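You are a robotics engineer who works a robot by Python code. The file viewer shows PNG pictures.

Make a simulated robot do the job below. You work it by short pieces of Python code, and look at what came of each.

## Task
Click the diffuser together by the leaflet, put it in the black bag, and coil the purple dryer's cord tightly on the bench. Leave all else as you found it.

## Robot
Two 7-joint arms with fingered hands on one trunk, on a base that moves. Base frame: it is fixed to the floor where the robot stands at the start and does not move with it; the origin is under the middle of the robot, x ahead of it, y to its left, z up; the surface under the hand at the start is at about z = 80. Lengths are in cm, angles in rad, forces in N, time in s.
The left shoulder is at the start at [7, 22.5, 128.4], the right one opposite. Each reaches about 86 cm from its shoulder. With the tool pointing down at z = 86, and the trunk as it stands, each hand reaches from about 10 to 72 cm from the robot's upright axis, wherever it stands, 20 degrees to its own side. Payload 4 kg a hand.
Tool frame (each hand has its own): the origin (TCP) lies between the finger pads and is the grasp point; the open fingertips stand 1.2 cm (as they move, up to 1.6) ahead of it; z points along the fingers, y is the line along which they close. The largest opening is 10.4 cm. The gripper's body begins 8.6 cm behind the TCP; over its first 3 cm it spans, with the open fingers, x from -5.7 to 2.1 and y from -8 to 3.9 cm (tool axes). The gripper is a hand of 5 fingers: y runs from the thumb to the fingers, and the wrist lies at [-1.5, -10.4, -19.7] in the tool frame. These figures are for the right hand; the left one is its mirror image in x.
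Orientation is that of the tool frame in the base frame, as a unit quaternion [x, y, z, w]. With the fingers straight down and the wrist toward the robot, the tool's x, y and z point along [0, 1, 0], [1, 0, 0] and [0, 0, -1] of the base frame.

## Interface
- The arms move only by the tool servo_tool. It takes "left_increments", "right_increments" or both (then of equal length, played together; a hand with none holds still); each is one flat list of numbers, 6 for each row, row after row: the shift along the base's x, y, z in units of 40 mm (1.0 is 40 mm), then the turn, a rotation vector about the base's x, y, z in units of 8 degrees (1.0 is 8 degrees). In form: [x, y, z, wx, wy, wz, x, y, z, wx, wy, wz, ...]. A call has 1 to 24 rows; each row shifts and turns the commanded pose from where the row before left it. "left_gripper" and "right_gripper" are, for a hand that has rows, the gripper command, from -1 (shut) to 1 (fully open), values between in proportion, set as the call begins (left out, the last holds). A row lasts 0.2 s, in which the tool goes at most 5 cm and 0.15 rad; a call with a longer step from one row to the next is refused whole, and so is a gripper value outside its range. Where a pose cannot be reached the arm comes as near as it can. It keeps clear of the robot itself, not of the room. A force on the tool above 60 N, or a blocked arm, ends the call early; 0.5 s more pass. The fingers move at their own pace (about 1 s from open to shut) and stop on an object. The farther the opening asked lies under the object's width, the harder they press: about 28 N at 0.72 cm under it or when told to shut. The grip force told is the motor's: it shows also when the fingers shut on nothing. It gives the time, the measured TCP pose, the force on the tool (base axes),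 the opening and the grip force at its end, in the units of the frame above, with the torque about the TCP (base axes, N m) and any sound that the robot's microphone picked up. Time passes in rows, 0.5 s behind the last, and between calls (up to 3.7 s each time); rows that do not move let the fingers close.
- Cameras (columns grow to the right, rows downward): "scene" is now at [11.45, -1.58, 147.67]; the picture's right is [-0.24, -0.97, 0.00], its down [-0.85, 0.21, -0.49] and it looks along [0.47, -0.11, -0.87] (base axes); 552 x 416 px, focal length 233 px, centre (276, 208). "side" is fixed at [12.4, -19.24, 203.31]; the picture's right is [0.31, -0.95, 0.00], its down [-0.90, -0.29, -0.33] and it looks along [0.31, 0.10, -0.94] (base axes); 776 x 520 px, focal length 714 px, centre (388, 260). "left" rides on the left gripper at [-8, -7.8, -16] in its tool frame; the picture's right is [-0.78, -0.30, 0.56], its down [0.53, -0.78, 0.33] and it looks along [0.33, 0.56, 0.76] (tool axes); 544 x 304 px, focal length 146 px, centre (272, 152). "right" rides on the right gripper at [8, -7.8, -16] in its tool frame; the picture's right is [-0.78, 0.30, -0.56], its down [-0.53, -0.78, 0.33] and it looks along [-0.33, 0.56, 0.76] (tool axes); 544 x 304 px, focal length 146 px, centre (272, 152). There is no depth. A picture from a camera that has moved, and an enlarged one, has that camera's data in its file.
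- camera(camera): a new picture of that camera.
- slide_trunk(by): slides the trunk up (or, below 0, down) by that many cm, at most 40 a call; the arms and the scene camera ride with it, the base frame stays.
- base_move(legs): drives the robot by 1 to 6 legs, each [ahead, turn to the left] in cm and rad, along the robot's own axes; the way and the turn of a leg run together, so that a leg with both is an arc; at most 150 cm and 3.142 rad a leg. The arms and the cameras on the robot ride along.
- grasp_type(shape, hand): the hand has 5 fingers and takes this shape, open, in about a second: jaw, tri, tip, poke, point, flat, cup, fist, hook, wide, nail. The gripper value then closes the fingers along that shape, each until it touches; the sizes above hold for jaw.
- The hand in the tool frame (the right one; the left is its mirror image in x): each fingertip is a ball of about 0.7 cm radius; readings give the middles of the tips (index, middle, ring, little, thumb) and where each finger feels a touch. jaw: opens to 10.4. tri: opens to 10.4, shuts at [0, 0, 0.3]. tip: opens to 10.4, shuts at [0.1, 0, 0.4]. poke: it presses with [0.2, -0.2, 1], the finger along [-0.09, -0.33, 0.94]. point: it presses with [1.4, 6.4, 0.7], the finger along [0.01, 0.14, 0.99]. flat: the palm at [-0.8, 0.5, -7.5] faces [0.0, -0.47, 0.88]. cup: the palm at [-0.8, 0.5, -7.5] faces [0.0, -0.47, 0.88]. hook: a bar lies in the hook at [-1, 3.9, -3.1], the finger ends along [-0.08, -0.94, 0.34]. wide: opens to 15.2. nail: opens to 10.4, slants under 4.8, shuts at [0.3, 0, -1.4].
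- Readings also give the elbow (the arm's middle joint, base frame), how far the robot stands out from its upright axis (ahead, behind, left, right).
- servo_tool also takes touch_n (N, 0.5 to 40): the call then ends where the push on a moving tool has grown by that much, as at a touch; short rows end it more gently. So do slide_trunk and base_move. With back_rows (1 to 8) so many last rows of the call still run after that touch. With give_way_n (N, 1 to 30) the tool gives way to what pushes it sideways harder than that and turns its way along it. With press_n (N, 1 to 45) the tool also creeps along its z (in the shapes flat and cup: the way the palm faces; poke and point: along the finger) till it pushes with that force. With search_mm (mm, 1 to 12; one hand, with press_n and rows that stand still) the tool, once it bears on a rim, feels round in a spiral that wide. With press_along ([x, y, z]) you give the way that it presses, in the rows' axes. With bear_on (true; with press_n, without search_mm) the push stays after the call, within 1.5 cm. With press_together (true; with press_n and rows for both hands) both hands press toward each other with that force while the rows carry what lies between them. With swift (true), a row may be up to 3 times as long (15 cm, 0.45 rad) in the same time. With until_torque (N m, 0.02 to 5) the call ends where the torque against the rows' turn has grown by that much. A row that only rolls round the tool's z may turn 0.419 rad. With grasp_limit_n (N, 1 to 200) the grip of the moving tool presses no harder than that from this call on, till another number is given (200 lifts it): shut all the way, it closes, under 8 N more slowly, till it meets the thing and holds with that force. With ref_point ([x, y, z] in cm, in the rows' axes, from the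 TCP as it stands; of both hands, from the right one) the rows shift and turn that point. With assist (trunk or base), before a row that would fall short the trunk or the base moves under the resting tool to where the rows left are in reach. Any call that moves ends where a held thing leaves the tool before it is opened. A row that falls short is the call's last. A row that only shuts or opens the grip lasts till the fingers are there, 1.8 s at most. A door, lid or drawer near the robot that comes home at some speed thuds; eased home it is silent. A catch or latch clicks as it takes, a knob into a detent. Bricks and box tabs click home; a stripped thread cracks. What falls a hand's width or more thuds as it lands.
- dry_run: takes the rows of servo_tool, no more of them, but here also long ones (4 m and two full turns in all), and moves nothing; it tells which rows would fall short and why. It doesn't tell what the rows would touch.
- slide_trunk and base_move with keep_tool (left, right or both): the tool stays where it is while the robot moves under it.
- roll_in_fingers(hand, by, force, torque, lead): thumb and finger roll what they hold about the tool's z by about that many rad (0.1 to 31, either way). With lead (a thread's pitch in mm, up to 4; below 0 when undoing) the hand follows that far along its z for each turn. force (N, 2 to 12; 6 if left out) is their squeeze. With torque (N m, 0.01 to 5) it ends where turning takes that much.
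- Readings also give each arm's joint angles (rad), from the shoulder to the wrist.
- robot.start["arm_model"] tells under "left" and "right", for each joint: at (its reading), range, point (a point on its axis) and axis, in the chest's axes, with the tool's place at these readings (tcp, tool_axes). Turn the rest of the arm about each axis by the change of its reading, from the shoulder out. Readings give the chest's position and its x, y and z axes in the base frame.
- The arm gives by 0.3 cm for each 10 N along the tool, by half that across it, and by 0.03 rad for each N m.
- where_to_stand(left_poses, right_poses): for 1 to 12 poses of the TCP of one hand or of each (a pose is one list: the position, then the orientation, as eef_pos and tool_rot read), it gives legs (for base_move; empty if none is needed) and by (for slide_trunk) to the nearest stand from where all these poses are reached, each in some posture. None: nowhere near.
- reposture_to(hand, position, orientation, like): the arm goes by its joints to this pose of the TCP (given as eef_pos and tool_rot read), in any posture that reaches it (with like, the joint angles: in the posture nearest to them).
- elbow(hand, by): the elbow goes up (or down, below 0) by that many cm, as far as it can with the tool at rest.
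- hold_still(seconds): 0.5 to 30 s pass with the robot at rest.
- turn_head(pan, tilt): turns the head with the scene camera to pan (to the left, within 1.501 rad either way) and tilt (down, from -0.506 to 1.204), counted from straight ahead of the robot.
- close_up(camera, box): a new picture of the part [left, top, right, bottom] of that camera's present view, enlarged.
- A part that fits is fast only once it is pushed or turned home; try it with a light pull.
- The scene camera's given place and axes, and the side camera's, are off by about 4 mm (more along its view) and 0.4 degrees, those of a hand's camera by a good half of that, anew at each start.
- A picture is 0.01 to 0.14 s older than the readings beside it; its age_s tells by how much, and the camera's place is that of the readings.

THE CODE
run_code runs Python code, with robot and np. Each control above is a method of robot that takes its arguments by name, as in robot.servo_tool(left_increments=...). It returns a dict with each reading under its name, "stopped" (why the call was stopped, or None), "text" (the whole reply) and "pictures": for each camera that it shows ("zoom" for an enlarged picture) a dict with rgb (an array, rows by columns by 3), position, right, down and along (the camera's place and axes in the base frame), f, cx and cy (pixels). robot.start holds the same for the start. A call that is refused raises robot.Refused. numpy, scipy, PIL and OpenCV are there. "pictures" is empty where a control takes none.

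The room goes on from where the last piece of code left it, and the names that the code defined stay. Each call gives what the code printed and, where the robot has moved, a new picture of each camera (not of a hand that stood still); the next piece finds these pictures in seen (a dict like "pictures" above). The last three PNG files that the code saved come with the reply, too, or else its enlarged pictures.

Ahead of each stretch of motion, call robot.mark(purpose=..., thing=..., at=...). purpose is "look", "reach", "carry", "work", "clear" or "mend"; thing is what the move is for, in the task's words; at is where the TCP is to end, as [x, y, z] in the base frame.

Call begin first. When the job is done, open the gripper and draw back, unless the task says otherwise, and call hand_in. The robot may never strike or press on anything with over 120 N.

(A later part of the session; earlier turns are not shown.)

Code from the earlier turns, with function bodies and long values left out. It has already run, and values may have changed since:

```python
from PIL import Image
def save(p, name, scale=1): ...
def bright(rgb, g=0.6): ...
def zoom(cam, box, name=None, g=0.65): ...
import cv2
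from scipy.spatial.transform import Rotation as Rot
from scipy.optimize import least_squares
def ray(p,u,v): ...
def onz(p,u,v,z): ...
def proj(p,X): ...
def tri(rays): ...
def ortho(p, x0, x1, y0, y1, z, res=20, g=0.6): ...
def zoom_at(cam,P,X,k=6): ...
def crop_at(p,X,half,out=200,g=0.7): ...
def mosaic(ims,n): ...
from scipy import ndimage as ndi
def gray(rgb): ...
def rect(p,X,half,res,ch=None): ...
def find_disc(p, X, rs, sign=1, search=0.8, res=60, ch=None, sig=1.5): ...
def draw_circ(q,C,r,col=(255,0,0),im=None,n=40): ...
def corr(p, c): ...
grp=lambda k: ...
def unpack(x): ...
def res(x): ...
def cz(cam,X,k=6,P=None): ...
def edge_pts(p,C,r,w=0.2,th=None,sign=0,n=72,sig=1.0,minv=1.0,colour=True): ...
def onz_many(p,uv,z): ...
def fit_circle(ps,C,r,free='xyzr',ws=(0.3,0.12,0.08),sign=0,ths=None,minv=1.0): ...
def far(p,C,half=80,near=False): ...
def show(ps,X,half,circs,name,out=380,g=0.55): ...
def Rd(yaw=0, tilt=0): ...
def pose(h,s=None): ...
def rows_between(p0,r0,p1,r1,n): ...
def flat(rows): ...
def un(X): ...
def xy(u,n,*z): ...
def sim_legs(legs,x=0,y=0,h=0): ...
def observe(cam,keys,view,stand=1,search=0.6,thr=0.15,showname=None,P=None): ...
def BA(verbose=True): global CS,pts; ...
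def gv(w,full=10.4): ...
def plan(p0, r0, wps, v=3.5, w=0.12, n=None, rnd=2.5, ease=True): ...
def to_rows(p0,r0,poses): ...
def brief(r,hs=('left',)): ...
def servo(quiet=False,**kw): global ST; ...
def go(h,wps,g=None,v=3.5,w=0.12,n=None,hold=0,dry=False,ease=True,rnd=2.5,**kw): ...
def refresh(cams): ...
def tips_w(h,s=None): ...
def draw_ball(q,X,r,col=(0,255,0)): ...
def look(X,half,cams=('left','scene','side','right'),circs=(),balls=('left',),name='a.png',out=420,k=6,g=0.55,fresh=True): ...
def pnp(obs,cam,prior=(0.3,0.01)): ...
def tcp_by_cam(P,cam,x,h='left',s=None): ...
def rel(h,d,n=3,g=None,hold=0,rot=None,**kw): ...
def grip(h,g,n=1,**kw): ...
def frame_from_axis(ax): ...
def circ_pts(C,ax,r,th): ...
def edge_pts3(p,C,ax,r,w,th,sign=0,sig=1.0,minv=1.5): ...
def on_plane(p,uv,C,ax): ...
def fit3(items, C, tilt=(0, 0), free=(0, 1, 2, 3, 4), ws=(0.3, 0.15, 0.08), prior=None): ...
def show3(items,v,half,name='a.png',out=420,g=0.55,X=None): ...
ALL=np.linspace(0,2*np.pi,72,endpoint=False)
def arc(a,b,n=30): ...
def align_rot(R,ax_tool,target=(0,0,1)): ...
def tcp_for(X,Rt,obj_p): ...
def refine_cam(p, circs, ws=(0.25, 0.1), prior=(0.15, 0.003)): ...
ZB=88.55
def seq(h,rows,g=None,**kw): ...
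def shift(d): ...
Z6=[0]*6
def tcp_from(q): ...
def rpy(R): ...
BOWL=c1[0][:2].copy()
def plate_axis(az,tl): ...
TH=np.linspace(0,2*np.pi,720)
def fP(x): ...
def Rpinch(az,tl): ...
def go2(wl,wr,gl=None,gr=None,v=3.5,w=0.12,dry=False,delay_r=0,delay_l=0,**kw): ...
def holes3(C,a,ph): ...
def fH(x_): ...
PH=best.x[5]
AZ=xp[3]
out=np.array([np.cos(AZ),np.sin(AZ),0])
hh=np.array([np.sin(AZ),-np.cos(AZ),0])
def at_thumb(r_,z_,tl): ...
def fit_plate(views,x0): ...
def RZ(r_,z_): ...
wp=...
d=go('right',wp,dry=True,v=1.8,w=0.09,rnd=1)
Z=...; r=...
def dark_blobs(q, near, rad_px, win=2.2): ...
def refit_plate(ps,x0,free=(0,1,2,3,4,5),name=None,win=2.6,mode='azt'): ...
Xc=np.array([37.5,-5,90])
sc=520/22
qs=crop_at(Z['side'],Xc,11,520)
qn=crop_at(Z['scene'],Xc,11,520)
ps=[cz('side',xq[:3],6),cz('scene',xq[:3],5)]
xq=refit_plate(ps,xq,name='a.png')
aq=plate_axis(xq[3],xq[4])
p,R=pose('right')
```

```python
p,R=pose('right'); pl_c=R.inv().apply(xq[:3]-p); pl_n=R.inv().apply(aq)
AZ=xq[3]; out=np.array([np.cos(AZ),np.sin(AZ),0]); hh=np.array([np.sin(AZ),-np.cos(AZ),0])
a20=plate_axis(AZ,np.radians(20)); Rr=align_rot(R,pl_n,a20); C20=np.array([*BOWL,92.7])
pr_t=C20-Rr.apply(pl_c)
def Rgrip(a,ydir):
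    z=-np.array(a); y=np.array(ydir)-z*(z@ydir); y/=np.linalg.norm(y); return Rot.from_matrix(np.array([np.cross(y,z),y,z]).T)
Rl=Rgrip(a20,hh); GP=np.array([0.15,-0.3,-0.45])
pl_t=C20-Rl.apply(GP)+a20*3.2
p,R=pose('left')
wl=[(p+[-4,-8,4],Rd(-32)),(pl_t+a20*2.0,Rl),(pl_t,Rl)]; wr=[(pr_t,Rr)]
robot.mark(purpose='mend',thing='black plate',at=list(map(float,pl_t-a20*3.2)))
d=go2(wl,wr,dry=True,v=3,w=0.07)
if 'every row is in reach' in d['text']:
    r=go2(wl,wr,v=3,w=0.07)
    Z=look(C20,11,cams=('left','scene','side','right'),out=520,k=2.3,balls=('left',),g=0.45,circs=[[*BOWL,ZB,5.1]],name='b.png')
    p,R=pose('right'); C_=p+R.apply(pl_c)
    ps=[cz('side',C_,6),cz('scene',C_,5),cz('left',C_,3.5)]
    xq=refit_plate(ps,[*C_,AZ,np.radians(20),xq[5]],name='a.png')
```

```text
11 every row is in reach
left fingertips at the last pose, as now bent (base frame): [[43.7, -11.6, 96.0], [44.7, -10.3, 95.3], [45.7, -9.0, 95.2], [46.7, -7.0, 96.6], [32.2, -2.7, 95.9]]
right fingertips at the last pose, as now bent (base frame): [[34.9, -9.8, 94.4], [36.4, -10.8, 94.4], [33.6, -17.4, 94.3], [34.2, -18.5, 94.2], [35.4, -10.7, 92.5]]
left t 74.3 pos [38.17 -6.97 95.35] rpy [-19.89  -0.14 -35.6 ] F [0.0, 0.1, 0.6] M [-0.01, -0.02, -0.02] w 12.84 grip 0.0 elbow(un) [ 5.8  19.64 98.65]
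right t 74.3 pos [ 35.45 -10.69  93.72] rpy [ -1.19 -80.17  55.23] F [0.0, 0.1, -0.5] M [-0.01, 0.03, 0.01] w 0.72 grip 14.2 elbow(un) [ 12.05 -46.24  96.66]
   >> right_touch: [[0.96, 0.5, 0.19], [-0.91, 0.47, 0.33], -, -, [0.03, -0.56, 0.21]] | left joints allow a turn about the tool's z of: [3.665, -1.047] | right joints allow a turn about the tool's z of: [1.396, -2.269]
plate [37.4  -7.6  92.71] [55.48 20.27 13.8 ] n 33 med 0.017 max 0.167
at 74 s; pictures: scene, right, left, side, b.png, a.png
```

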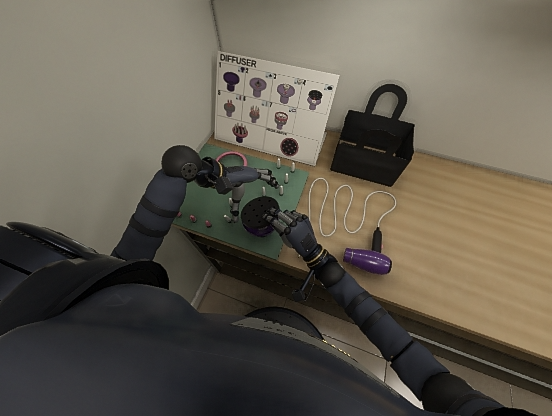

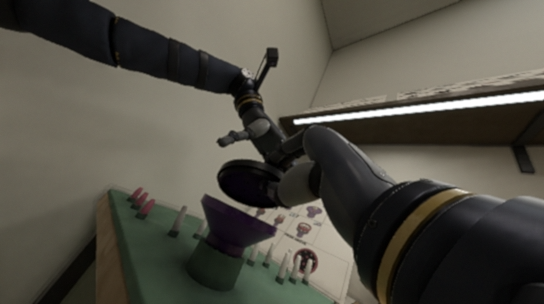

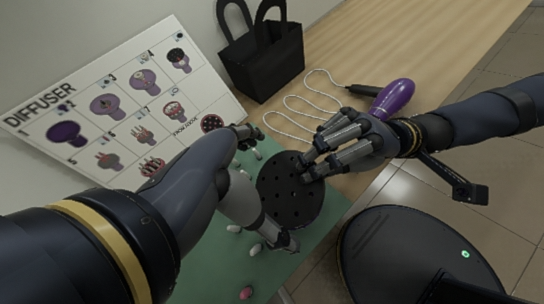

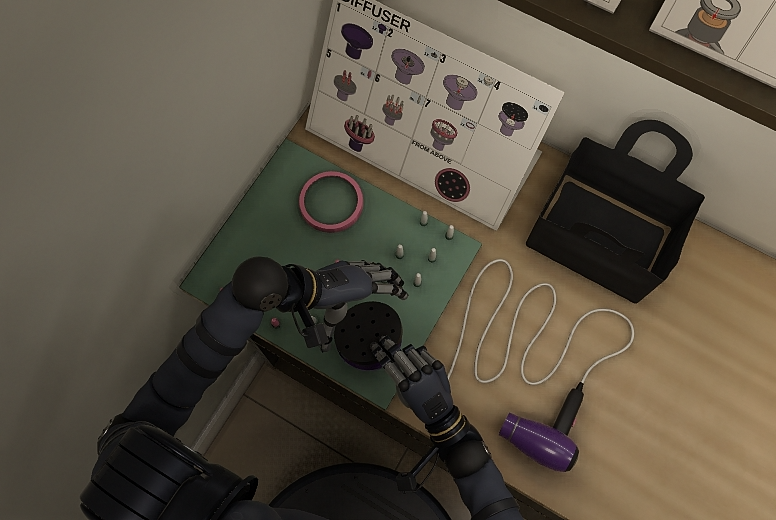

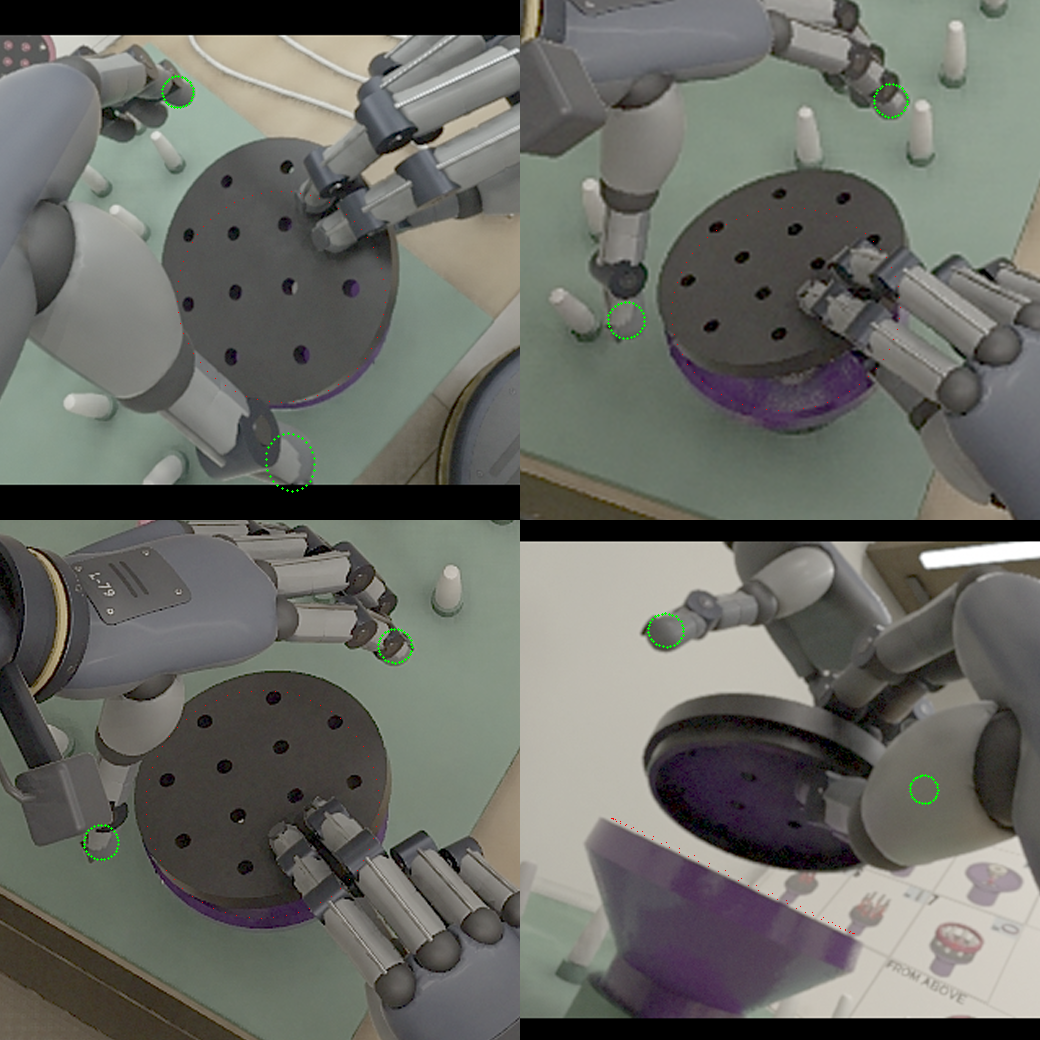

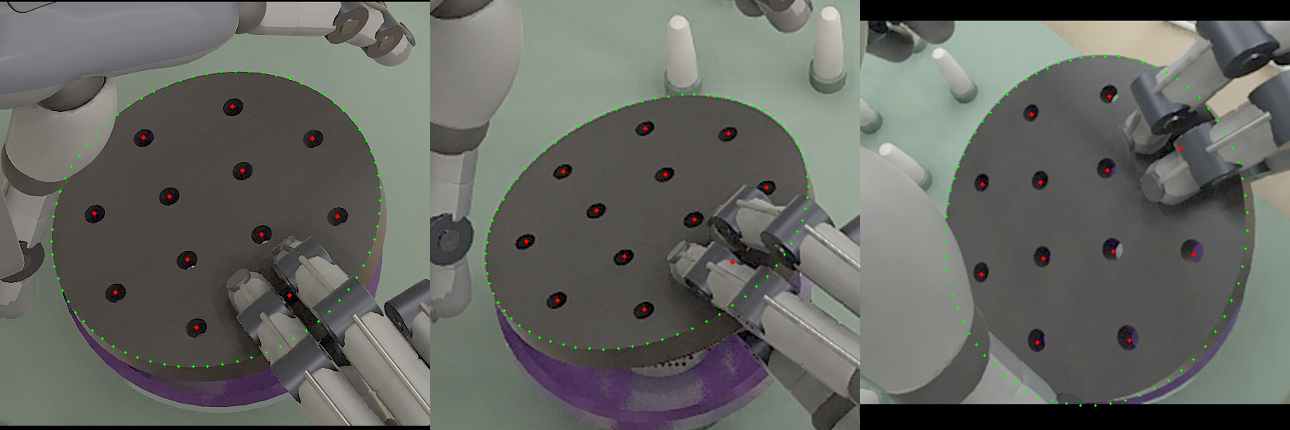

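```python
aq=plate_axis(xq[3],xq[4]); p,R=pose('left')
Rl=align_rot(R,[0,0,-1],aq); t=xq[:3]-Rl.apply(GP)
r=go('left',[(t,Rl)],n=5,touch_n=4)
r=grip('left',gv(10.3,15.2),grasp_limit_n=7); print(r['left_fingertips']); brief(r,['right'])
r=robot.hold_still(seconds=1.5); ST=r; brief(r,['left','right']); print(r['left_fingertips'])
```

```text
left t 76.1 pos [37.33 -8.17 92.34] rpy [-20.3   -0.46 -35.64] F [0.1, -0.5, 0.2] M [-0.01, 0.0, -0.01] w 12.84 grip 0.1 elbow(un) [ 3.82 18.59 98.36]
   >> right_touch: [[0.82, 0.38, 0.32], [-0.79, 0.4, 0.23], -, -, [0.01, -0.57, 0.11]] | left joints allow a turn about the tool's z of: [3.491, -1.222]
left t 77.2 pos [37.35 -8.15 92.38] rpy [-20.2   -0.51 -35.63] F [0.0, 1.2, 1.4] M [-0.01, -0.02, -0.01] w 10.74 grip 6.9 elbow(un) [ 3.82 18.59 98.36]
   >> left_mean force: [-0.36, 0.64, 0.39] | left_touch: [[-0.45, 5.24, -0.29], [0.98, 5.32, 0.2], -, -, [-0.02, -5.57, -0.44]] | right_mean force: [0.5, -0.62, -1.27] | right_touch: [[0.86, 0.33, 0.17], [-0.8, 0.43, 0.15], -, -, [-0.05, -0.71, 0.18]] | left joints allow a turn about the tool's z of: [3.491, -1.222]
[[-0.64, 6.1, 0.15], [1.14, 6.02, 0.31], [2.71, 5.81, -0.06], [4.2, 5.53, -1.84], [-0.04, -6.22, 0.04]]
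right t 77.2 pos [ 35.47 -10.72  93.67] rpy [ -1.42 -80.09  55.27] F [0.1, -0.8, -2.5] M [-0.03, 0.04, -0.02] w 0.75 grip 13.3 elbow(un) [ 12.05 -46.24  96.66]
   >> left_mean force: [-0.36, 0.64, 0.39] | left_touch: [[-0.45, 5.24, -0.29], [0.98, 5.32, 0.2], -, -, [-0.02, -5.57, -0.44]] | right_mean force: [0.5, -0.62, -1.27] | right_touch: [[0.86, 0.33, 0.17], [-0.8, 0.43, 0.15], -, -, [-0.05, -0.71, 0.18]] | left joints allow a turn about the tool's z of: [3.491, -1.222]
left t 78.7 pos [37.35 -8.15 92.37] rpy [-20.3   -0.46 -35.64] F [-0.3, 0.5, 2.0] M [0.0, 0.01, 0.0] w 10.73 grip 7.2 elbow(un) [ 3.82 18.59 98.36]
right t 78.7 pos [ 35.46 -10.71  93.69] rpy [ -1.34 -80.08  55.35] F [-0.2, -0.9, -1.5] M [-0.04, 0.08, -0.03] w 0.74 grip 13.8 elbow(un) [ 12.05 -46.24  96.66]
   >> left_mean force: [0.14, 0.7, 1.57] | left_touch: [[-0.65, 5.28, -0.28], [1.1, 5.27, 0.23], -, -, [-0.03, -5.61, -0.43]] | right_mean force: [0.14, -0.72, -1.88] | right_touch: [[0.82, 0.42, 0.17], [-1.02, 0.33, 0.22], -, -, [0.0, -0.72, 0.3]]
[[-0.64, 6.1, 0.15], [1.14, 6.02, 0.31], [2.71, 5.81, -0.06], [4.2, 5.53, -1.84], [-0.04, -6.22, 0.04]]
at 79 s; pictures: scene, left, side
```

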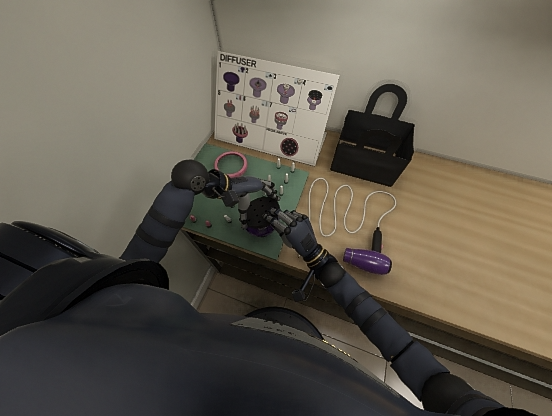

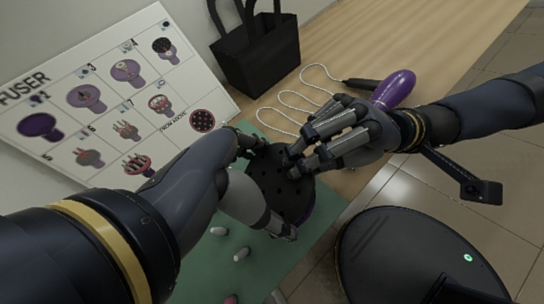

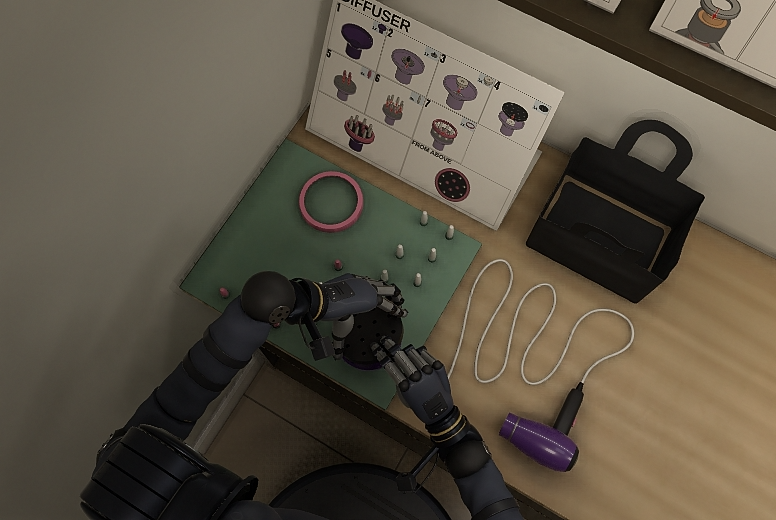

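```python
r=grip('right',gv(3.8),n=2); brief(r,['left']); print(r['left_fingertips'])
refresh(['side','scene','left'])
ps=[cz('side',xq[:3],6),cz('scene',xq[:3],5),cz('left',xq[:3],3)]
xq2=refit_plate(ps,xq,name='a.png')
p,R=pose('left'); print(R.inv().apply(xq2[:3]-p),R.inv().apply(plate_axis(xq2[3],xq2[4])))
```

```text
right t 80.3 pos [ 35.46 -10.69  93.74] rpy [ -1.27 -80.17  55.15] F [0.5, -0.1, -0.5] M [0.01, -0.03, -0.01] w 3.82 grip 0.1 elbow(un) [ 12.05 -46.24  96.66]
   >> left_mean force: [0.22, 0.27, 0.52] | right_mean force: [-0.02, -0.38, -0.9] | right joints allow a turn about the tool's z of: [1.396, -2.269] | stopped in row 1 (left hand): the held thing left the tool; the commanded pose is now the measured one
   STOPPED: stopped in row 1 (left hand): the held thing left the tool; the commanded pose is now the measured one
left t 80.3 pos [37.34 -8.17 92.33] rpy [-20.3   -0.46 -35.64] F [-0.1, -0.1, 0.3] M [0.02, 0.01, 0.01] w 9.82 grip 0.0 elbow(un) [ 3.82 18.59 98.36]
   >> left_mean force: [0.22, 0.27, 0.52] | right_mean force: [-0.02, -0.38, -0.9] | right joints allow a turn about the tool's z of: [1.396, -2.269] | stopped in row 1 (left hand): the held thing left the tool; the commanded pose is now the measured one
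   STOPPED: stopped in row 1 (left hand): the held thing left the tool; the commanded pose is now the measured one
[[-0.65, 5.91, 0.34], [0.98, 5.94, 0.44], [2.82, 5.98, -0.04], [4.39, 5.69, -1.87], [0.02, -5.97, 0.17]]
plate [37.35 -7.95 90.78] [71.15 36.05 16.46] n 26 med 0.017 max 0.227
[ 0.71 -0.13  1.39] [ 0.25 -0.16 -0.96]
at 80 s; pictures: scene, right, left, side, a.png
```

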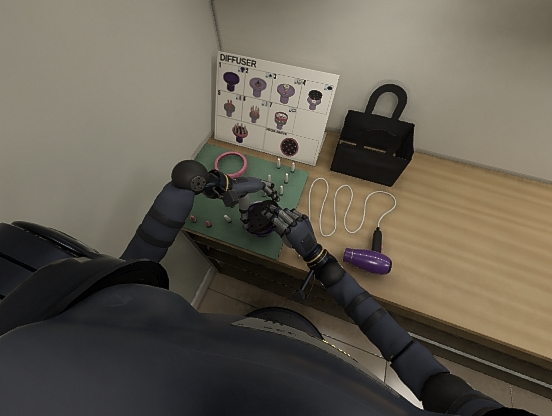

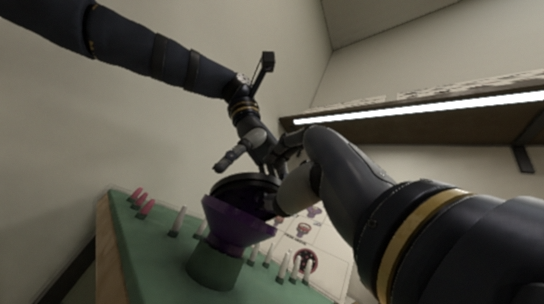

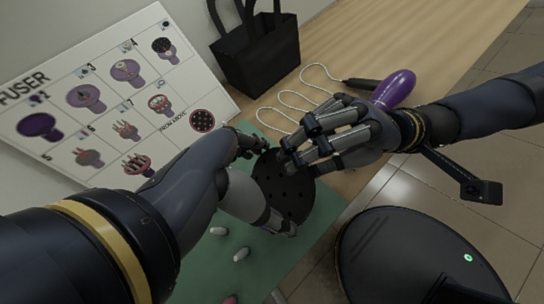

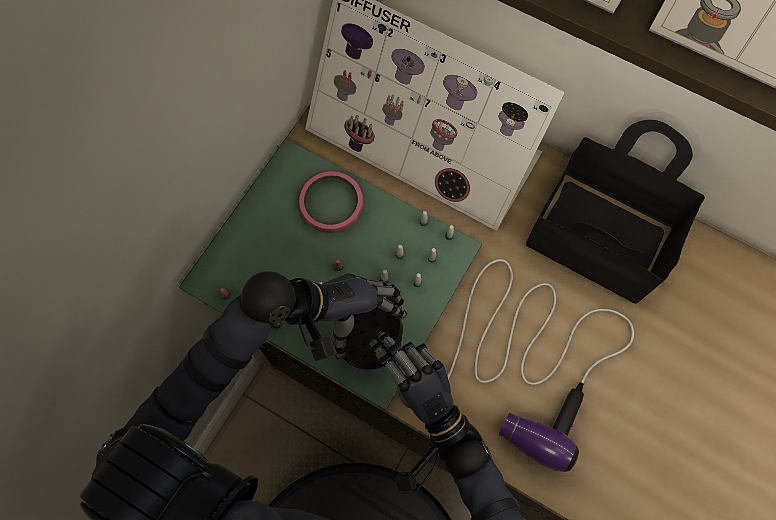

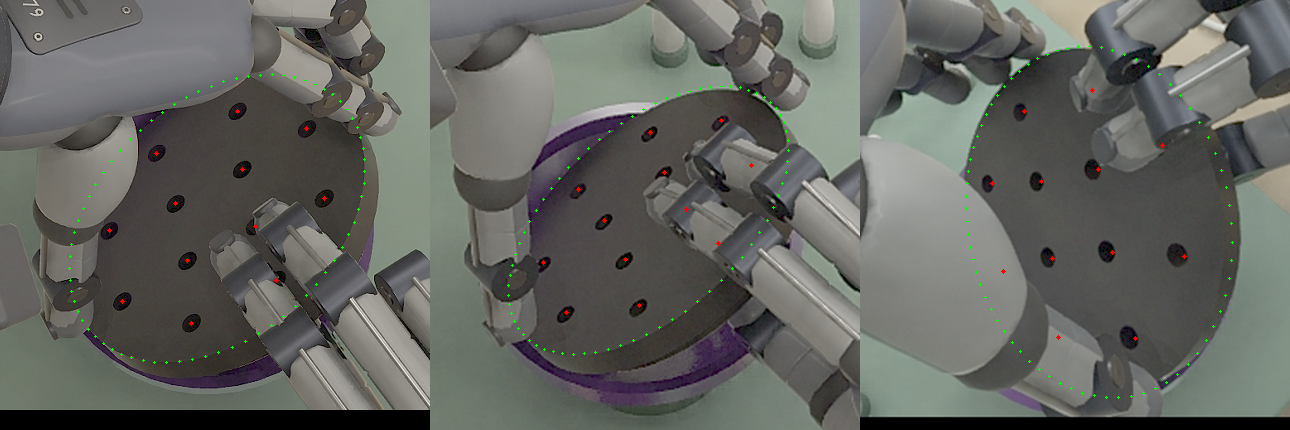

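```python
p,R=pose('left')
robot.mark(purpose='mend',thing='black plate',at=[41,0,98])
r=go('left',[(p+[0.9,1.2,3.2],R),(np.array([41.5,1.5,98.5]),Rd(-30))],g=gv(12.5,15.2),v=2.5,w=0.08)
r=robot.grasp_type(shape='tip',hand='left'); ST=r
r=seq('right',[shift([0,0,-0.5]),shift([0,0,-0.4]),Z6,Z6],g=-1,grasp_limit_n=14); print(r['right_fingertips'])
refresh(['side','scene','left'])
p,R=pose('right'); C_=p+R.apply(pl_c)
Z=look(C_,9,cams=('left','scene','side','right'),out=520,k=3,balls=(),g=0.45,circs=[[*BOWL,ZB,5.1]],name='b.png')
```

```text
left t 82.3 pos [41.61  1.48 98.49] rpy [ -0.04   0.16 -29.74] F [-0.2, 1.0, 0.1] M [-0.03, 0.04, 0.02] w 12.4 grip 0.1 elbow(un) [  6.27  24.36 101.35]
   >> left joints allow a turn about the tool's z of: [3.84, -1.396]
right t 84.5 pos [ 35.4  -10.73  92.72] rpy [ -1.27 -80.17  55.15] F [-0.8, 0.6, -1.4] M [-0.05, 0.02, 0.01] w 1.01 grip 0.2 elbow(un) [ 12.23 -45.89  96.65]
   >> left_mean force: [-0.03, -0.3, 0.07] | right_mean force: [-0.12, -0.15, -0.27] | right_touch: [-, [-0.93, 0.47, 0.15], -, -, [0.18, -0.97, 0.6]] | right joints allow a turn about the tool's z of: [1.396, -2.269]
[[0.92, 1.23, 0.39], [-0.84, 0.97, 0.46], [-2.49, -0.72, -5.58], [-3.6, -0.78, -6.19], [-0.04, -1.57, 0.3]]
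at 85 s; pictures: scene, right, left, side, b.png
```

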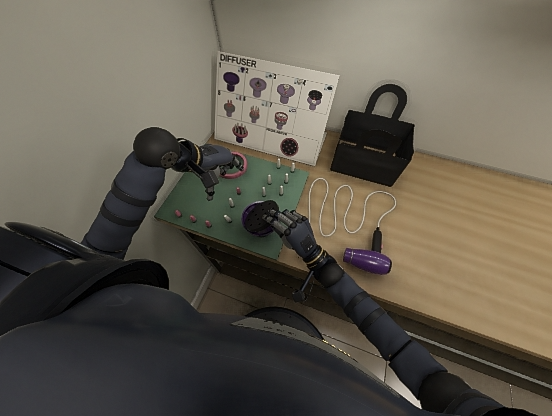

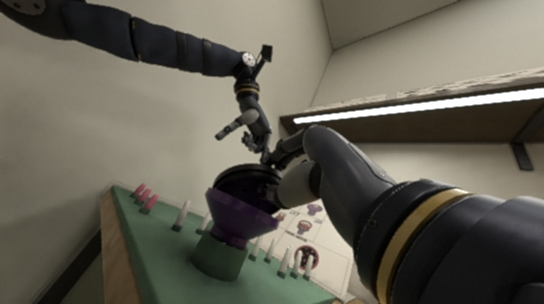

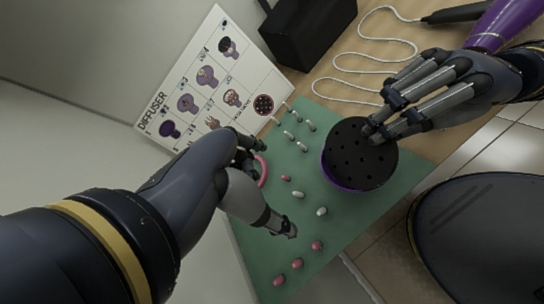

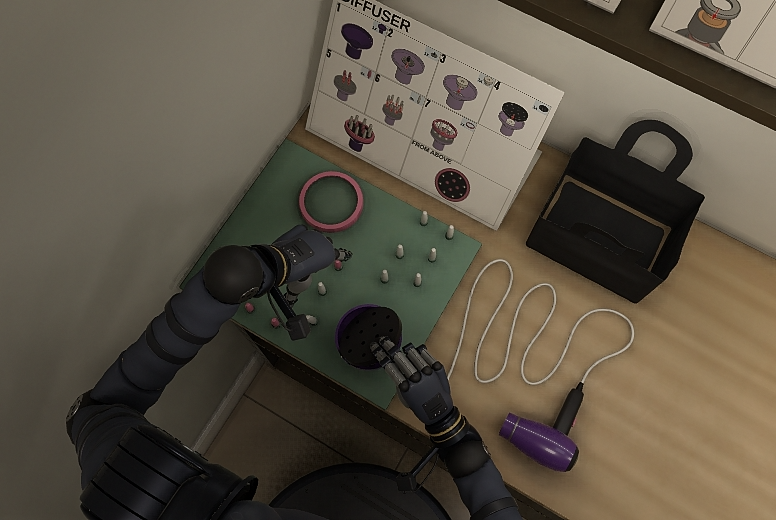

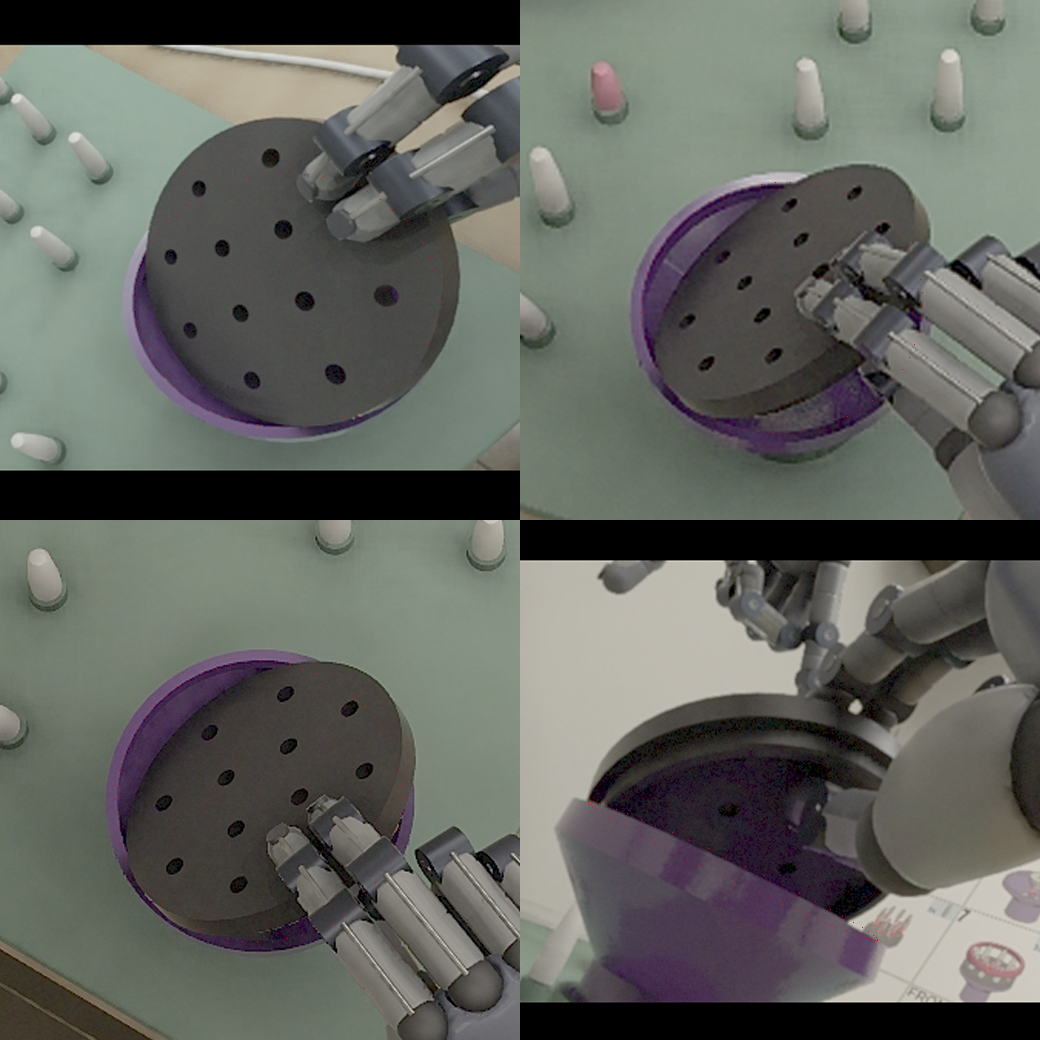

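```python
r=grip('right',-1,n=4); print(r['right_fingertips'])
refresh(['side','scene','left'])
p,R=pose('right'); C_=p+R.apply(pl_c)
Z=look(C_,9,cams=('left','scene','side','right'),out=520,k=3,balls=(),g=0.45,circs=[[*BOWL,ZB,5.1]],name='b.png')
```

```text
right t 85.8 pos [ 35.41 -10.72  92.71] rpy [ -1.42 -80.09  55.27] F [0.0, 0.1, -0.2] M [0.0, 0.01, -0.01] w 0.77 grip 13.1 elbow(un) [ 12.23 -45.89  96.65]
   >> left_mean force: [0.12, -0.07, -0.09] | right_mean force: [0.03, -0.01, -0.04] | right_touch: [[0.8, 0.16, 0.18], [-0.86, 0.42, 0.1], -, -, [0.14, -0.86, 0.46]] | right joints allow a turn about the tool's z of: [1.396, -2.269]
[[0.9, 0.65, 0.37], [-0.84, 0.98, 0.33], [-2.49, -0.71, -6.22], [-3.61, -0.72, -6.75], [0.0, -1.32, 0.15]]
at 86 s; pictures: scene, side, b.png
```

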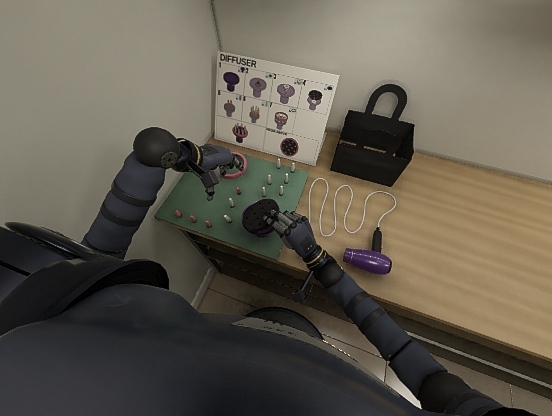

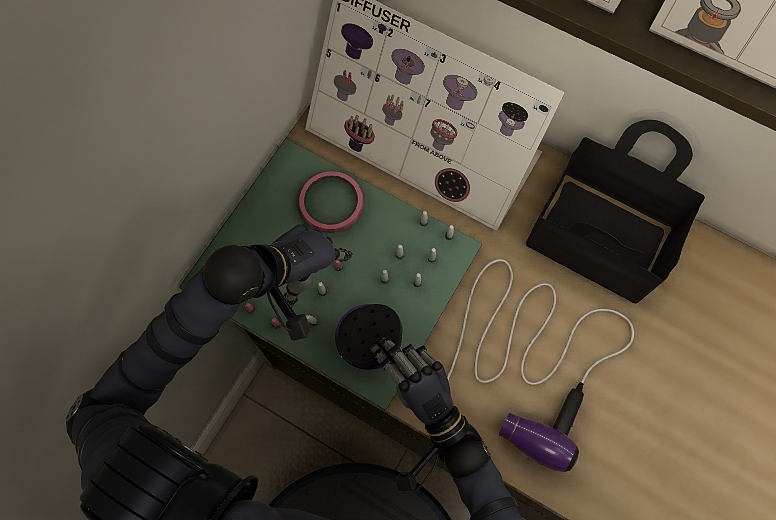

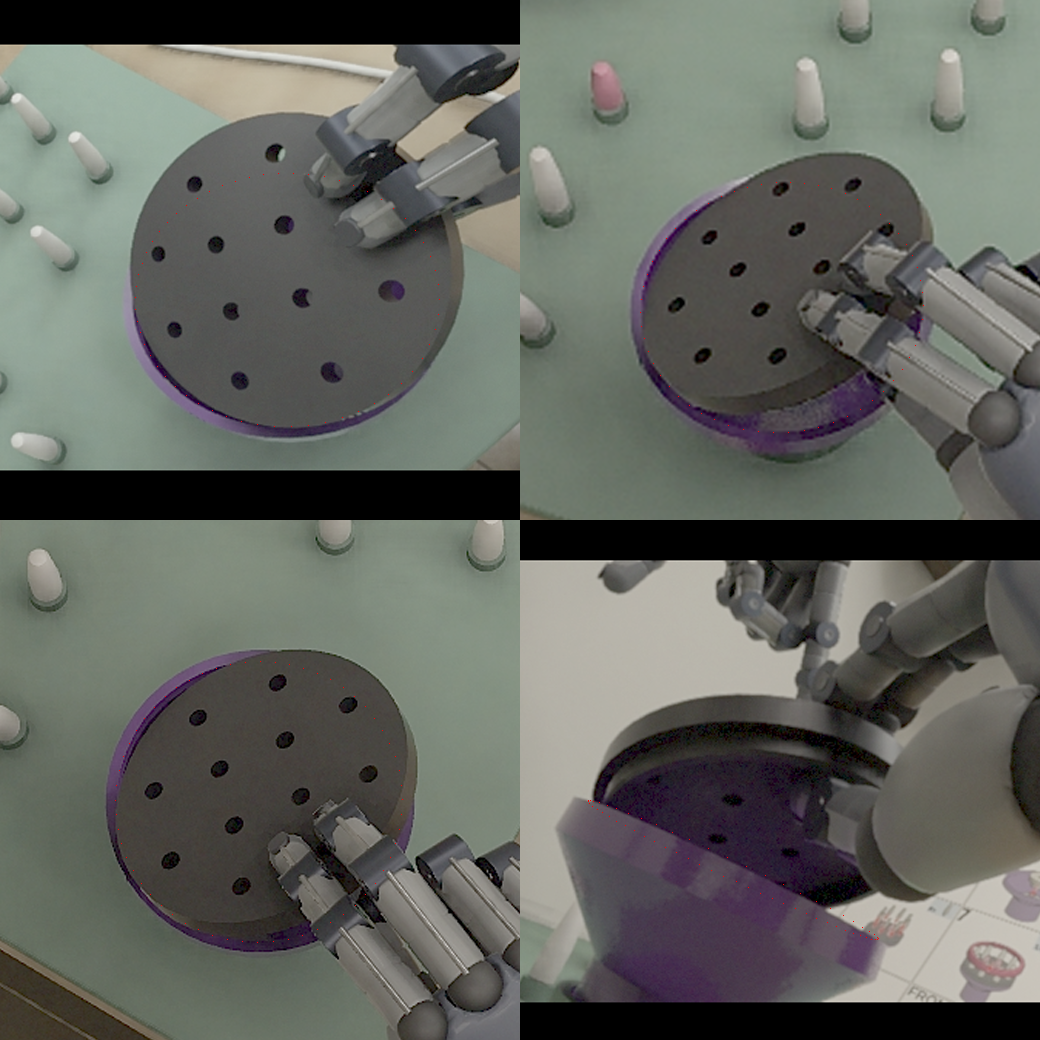

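```python
sc=520/18
qs=crop_at(Z['side'],C_,9,520); qn=crop_at(Z['scene'],C_,9,520)
xq=fit_plate([(qs,[(278,162),(348,184),(368,253),(198,197),(153,270),(170,340),(241,365),(285,219),(219,248),(234,305),(300,276)],sc),(qn,[(261,188),(333,185),(189,237),(156,304),(182,355),(257,356),(277,229),(218,269),(240,309)],sc)],[37.3,-7.8,91.2,np.radians(68),np.radians(27),xq[5]])
ps=[cz('side',xq[:3],6),cz('scene',xq[:3],5)]
xq=refit_plate(ps,xq,name='a.png')
aq=plate_axis(xq[3],xq[4]); p,R=pose('right')
pl_c=R.inv().apply(xq[:3]-p); pl_n=R.inv().apply(aq); print(pl_c,pl_n)
c1=fit_circle(ps,[*BOWL,ZB],5.5,'xy',ths=[arc(30,150),arc(50,200)],ws=(0.2,0.1));print('rim',c1)
def plate_geo(C,a):
    F=circ_pts(C-a,a,5.5,TH); S=circ_pts(C-1.7*a,a,5.05,TH)
    i=F[:,2].argmin(); print('flange low',F[i],'r',np.linalg.norm(F[i][:2]-BOWL).round(2),'az',np.degrees(np.arctan2(*(F[i][:2]-BOWL)[::-1])).round(1))
    j=S[:,2].argmin(); print('skirt low',S[j],'r',np.linalg.norm(S[j][:2]-BOWL).round(2),'skirt high z',S[:,2].max().round(2),'r',np.linalg.norm(S[S[:,2].argmax()][:2]-BOWL).round(2))
    m=S[:,2]<ZB
    if m.any(): print('skirt max r under rim',np.linalg.norm(S[m][:,:2]-BOWL,axis=1).max().round(2))
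plate_geo(xq[:3],aq)
T=tips_w('right'); d_=T[4]-xq[:3]; print('thumb',T[4],'d',d_@aq,'s',np.linalg.norm(d_-aq*(d_@aq)),'r',np.linalg.norm(T[4][:2]-BOWL),np.degrees(np.arctan2(*(T[4][:2]-BOWL)[::-1])))
```

```text
[37.51 -7.64 91.03] [67.66 28.2  15.41] 0.03486825541774928
plate [37.48 -7.66 91.07] [67.59 28.32 15.58] n 22 med 0.009 max 0.045
[ 0.14 -0.98  3.92] [0.11 0.95 0.3 ]
rim (array([37.48, -7.61, 88.55,  5.5 ]), 0.011746123729225566, [30, 29])
flange low [39.14 -3.62 87.58] r 4.32 az 66.8
skirt low [38.86 -4.3  87.18] r 3.59 skirt high z 91.97 r 5.3
skirt max r under rim 4.75
thumb [ 35.37 -10.79  91.38] d -1.4792649806297868 s 3.4835780637545177 r 3.803715871151594 -122.93018923402343
at 86 s; pictures: a.png
```

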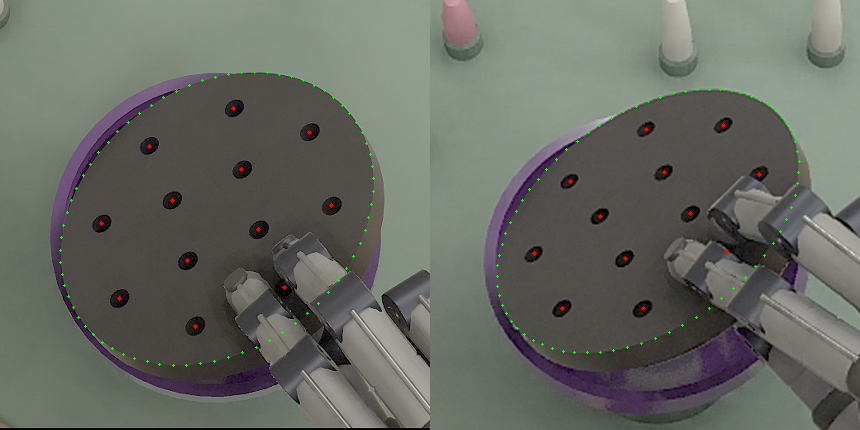

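```python
BOWL=np.array([37.46,-7.60])
out=np.array([np.cos(np.radians(57)),np.sin(np.radians(57)),0])
p,R=pose('right')
r=go('right',[(p+[0,0,1.35],R),(p+out*0.75+[0,0,1.5],R)],v=0.7,rnd=0.3); print(r['right_fingertips'])
refresh(['side','scene','left'])
p,R=pose('right'); C_=p+R.apply(pl_c)
ps=[cz('side',C_,6),cz('scene',C_,5)]
xq=refit_plate(ps,[*C_,np.radians(63),np.radians(25),xq[5]],name='a.png')
aq=plate_axis(xq[3],xq[4]); pl_c=R.inv().apply(xq[:3]-p); pl_n=R.inv().apply(aq); print(pl_c,pl_n); plate_geo(xq[:3],aq)
```

```text
right t 87.3 pos [ 35.75 -10.1   94.25] rpy [ -1.69 -80.19  55.64] F [0.6, 0.0, -0.3] M [0.0, 0.02, -0.04] w 0.8 grip 14.1 elbow(un) [ 12.6  -45.91  96.52]
   >> right_touch: [[0.76, 0.21, 0.2], [-0.91, 0.41, 0.05], -, -, [0.1, -0.88, 0.37]] | right joints allow a turn about the tool's z of: [1.222, -2.269]
[[0.9, 0.65, 0.37], [-0.75, 0.84, 0.28], [-2.56, -0.45, -6.46], [-3.69, -0.48, -7.02], [0.0, -1.39, 0.2]]
plate [37.84 -7.01 92.56] [68.84 28.48 15.48] n 22 med 0.006 max 0.035
[ 0.13 -1.03  3.97] [0.12 0.95 0.3 ]
flange low [39.43 -2.95 89.06] r 5.05 az 67.1
skirt low [39.16 -3.63 88.65] r 4.32 skirt high z 93.47 r 4.56
at 87 s; pictures: scene, right, side, a.png
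```

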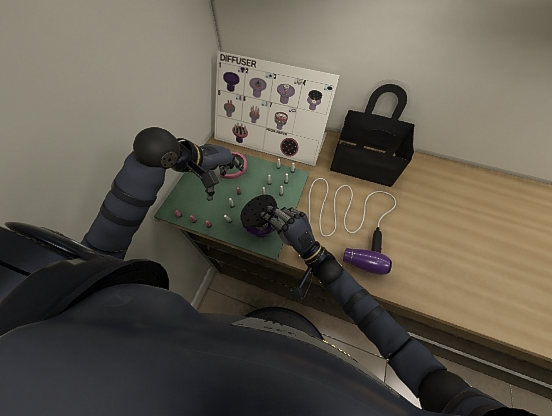

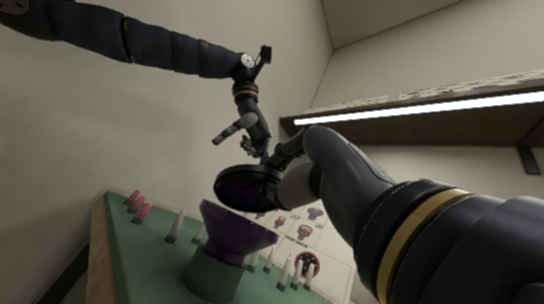

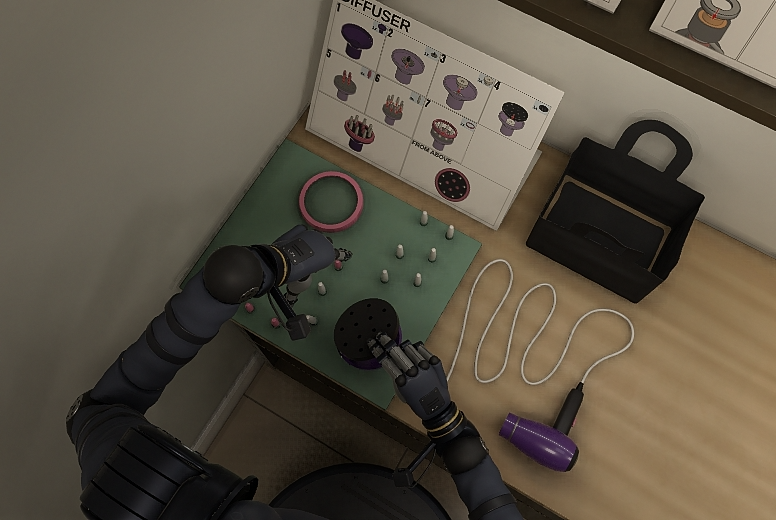

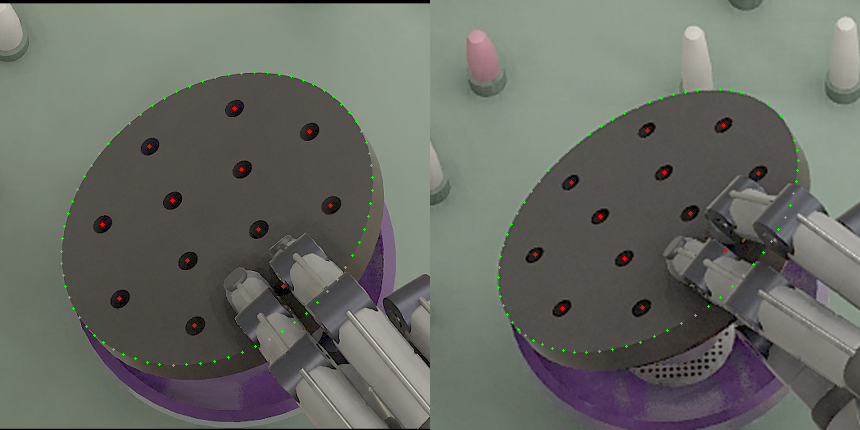

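```python
AZ=np.radians(57); out=np.array([np.cos(AZ),np.sin(AZ),0]); hh=np.array([np.sin(AZ),-np.cos(AZ),0])
tl=np.radians(28.3); a_t=plate_axis(AZ,tl); dn=out*np.cos(tl)+[0,0,-np.sin(tl)]
Lp=np.array([*BOWL,ZB+0.02])+out*5.47
Ct=Lp+a_t-5.5*dn
p,R=pose('right'); Rr=align_rot(R,pl_n,a_t); pt=Ct-Rr.apply(pl_c); print(pt-p)
r=go('right',[(pt+[0,0,0.35],Rr),(pt,Rr)],n=4,rnd=0.1,touch_n=3)
refresh(['side','scene'])
ps=[cz('side',Ct,6),cz('scene',Ct,5)]
xq=refit_plate(ps,[*Ct,AZ,tl,xq[5]+np.radians(0)],name='a.png'); aq=plate_axis(xq[3],xq[4]); plate_geo(xq[:3],aq)
```

```text
[ 0.2   0.36 -0.47]
right t 88.6 pos [36.   -9.65 93.7 ] rpy [ 23.97 -78.46  27.95] F [-0.4, -0.9, -0.8] M [-0.02, -0.01, 0.03] w 0.8 grip 13.5 elbow(un) [ 11.04 -44.63  95.92]
   >> right_touch: [[0.8, 0.21, 0.2], [-0.87, 0.36, 0.08], -, -, [0.09, -0.92, 0.36]] | right joints allow a turn about the tool's z of: [1.047, -2.269]
plate [38.03 -6.68 92.06] [56.89 28.22 15.  ] n 22 med 0.009 max 0.105
flange low [40.42 -3.02 88.58] r 5.45 az 57.1
skirt low [40.02 -3.63 88.18] r 4.73 skirt high z 92.95 r 4.17
skirt max r under rim 4.87
at 89 s; pictures: scene, right, side, a.png
```

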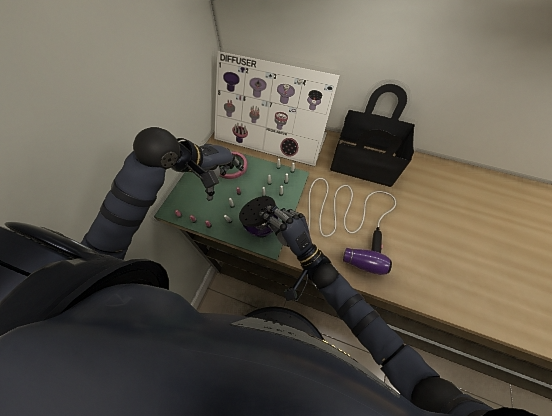

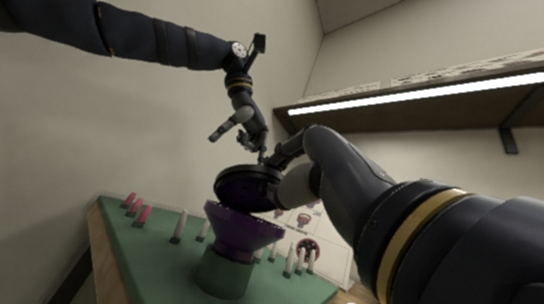

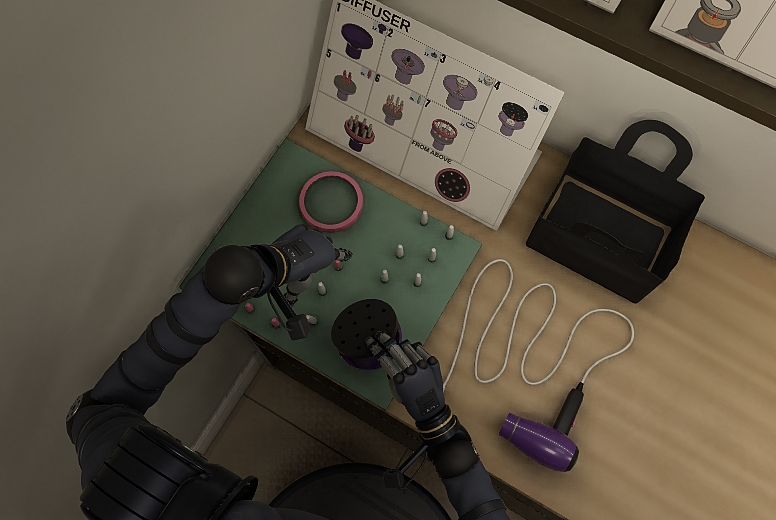

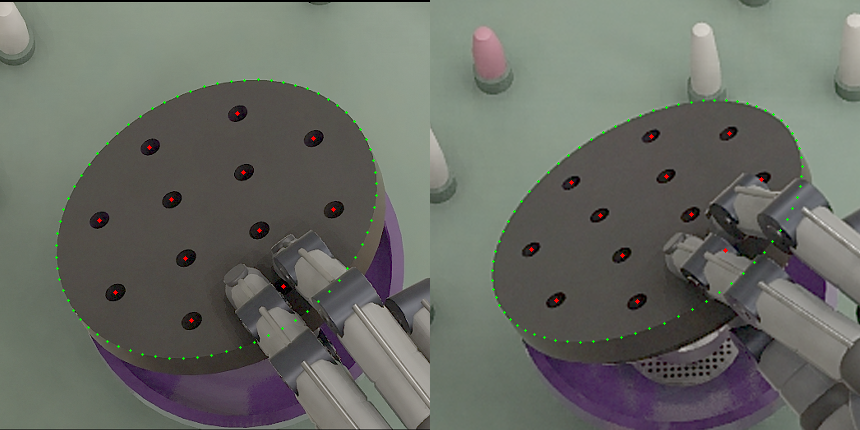

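```python
r=grip('right',gv(3.4),n=2); print(r['right_fingertips'])
th_t=np.array(r['right_fingertips'][4]); T=tips_w('right')[4]; d_=T[:2]-BOWL; print('thumb',d_@out[:2],d_@hh[:2],T[2])
refresh(['side','scene'])
ps=[cz('side',Ct,6),cz('scene',Ct,5)]
tl=np.radians(21); a_t=plate_axis(AZ,tl); dn=out*np.cos(tl)+[0,0,-np.sin(tl)]
xq=refit_plate(ps,[*(Lp+a_t-5.5*dn),AZ,tl,xq[5]],name='a.png'); aq=plate_axis(xq[3],xq[4]); plate_geo(xq[:3],aq)
```

```text
right t 90.3 pos [36.   -9.67 93.74] rpy [ 23.71 -78.51  28.29] F [0.5, 0.3, 0.4] M [-0.01, 0.0, -0.04] w 3.75 grip 0.0 elbow(un) [ 11.04 -44.63  95.92]
   >> left_mean force: [0.08, 0.12, -0.01] | right_mean force: [-0.3, -0.07, -0.19] | right joints allow a turn about the tool's z of: [1.047, -2.269]
[[0.83, 2.41, 0.41], [-0.89, 2.41, 0.36], [-2.49, -0.75, -5.54], [-3.59, -0.74, -6.34], [-0.07, -2.84, 0.28]]
thumb -2.759616632979134 -0.277440809176432 90.90024704107077
plate [37.97 -6.8  91.33] [56.85 21.26 12.83] n 20 med 0.01 max 0.139
flange low [40.58 -2.82 88.4 ] r 5.71 az 56.9
skirt low [40.21 -3.38 87.91] r 5.04 skirt high z 91.57 r 4.37
skirt max r under rim 5.13
at 90 s; pictures: scene, right, side, a.png
```

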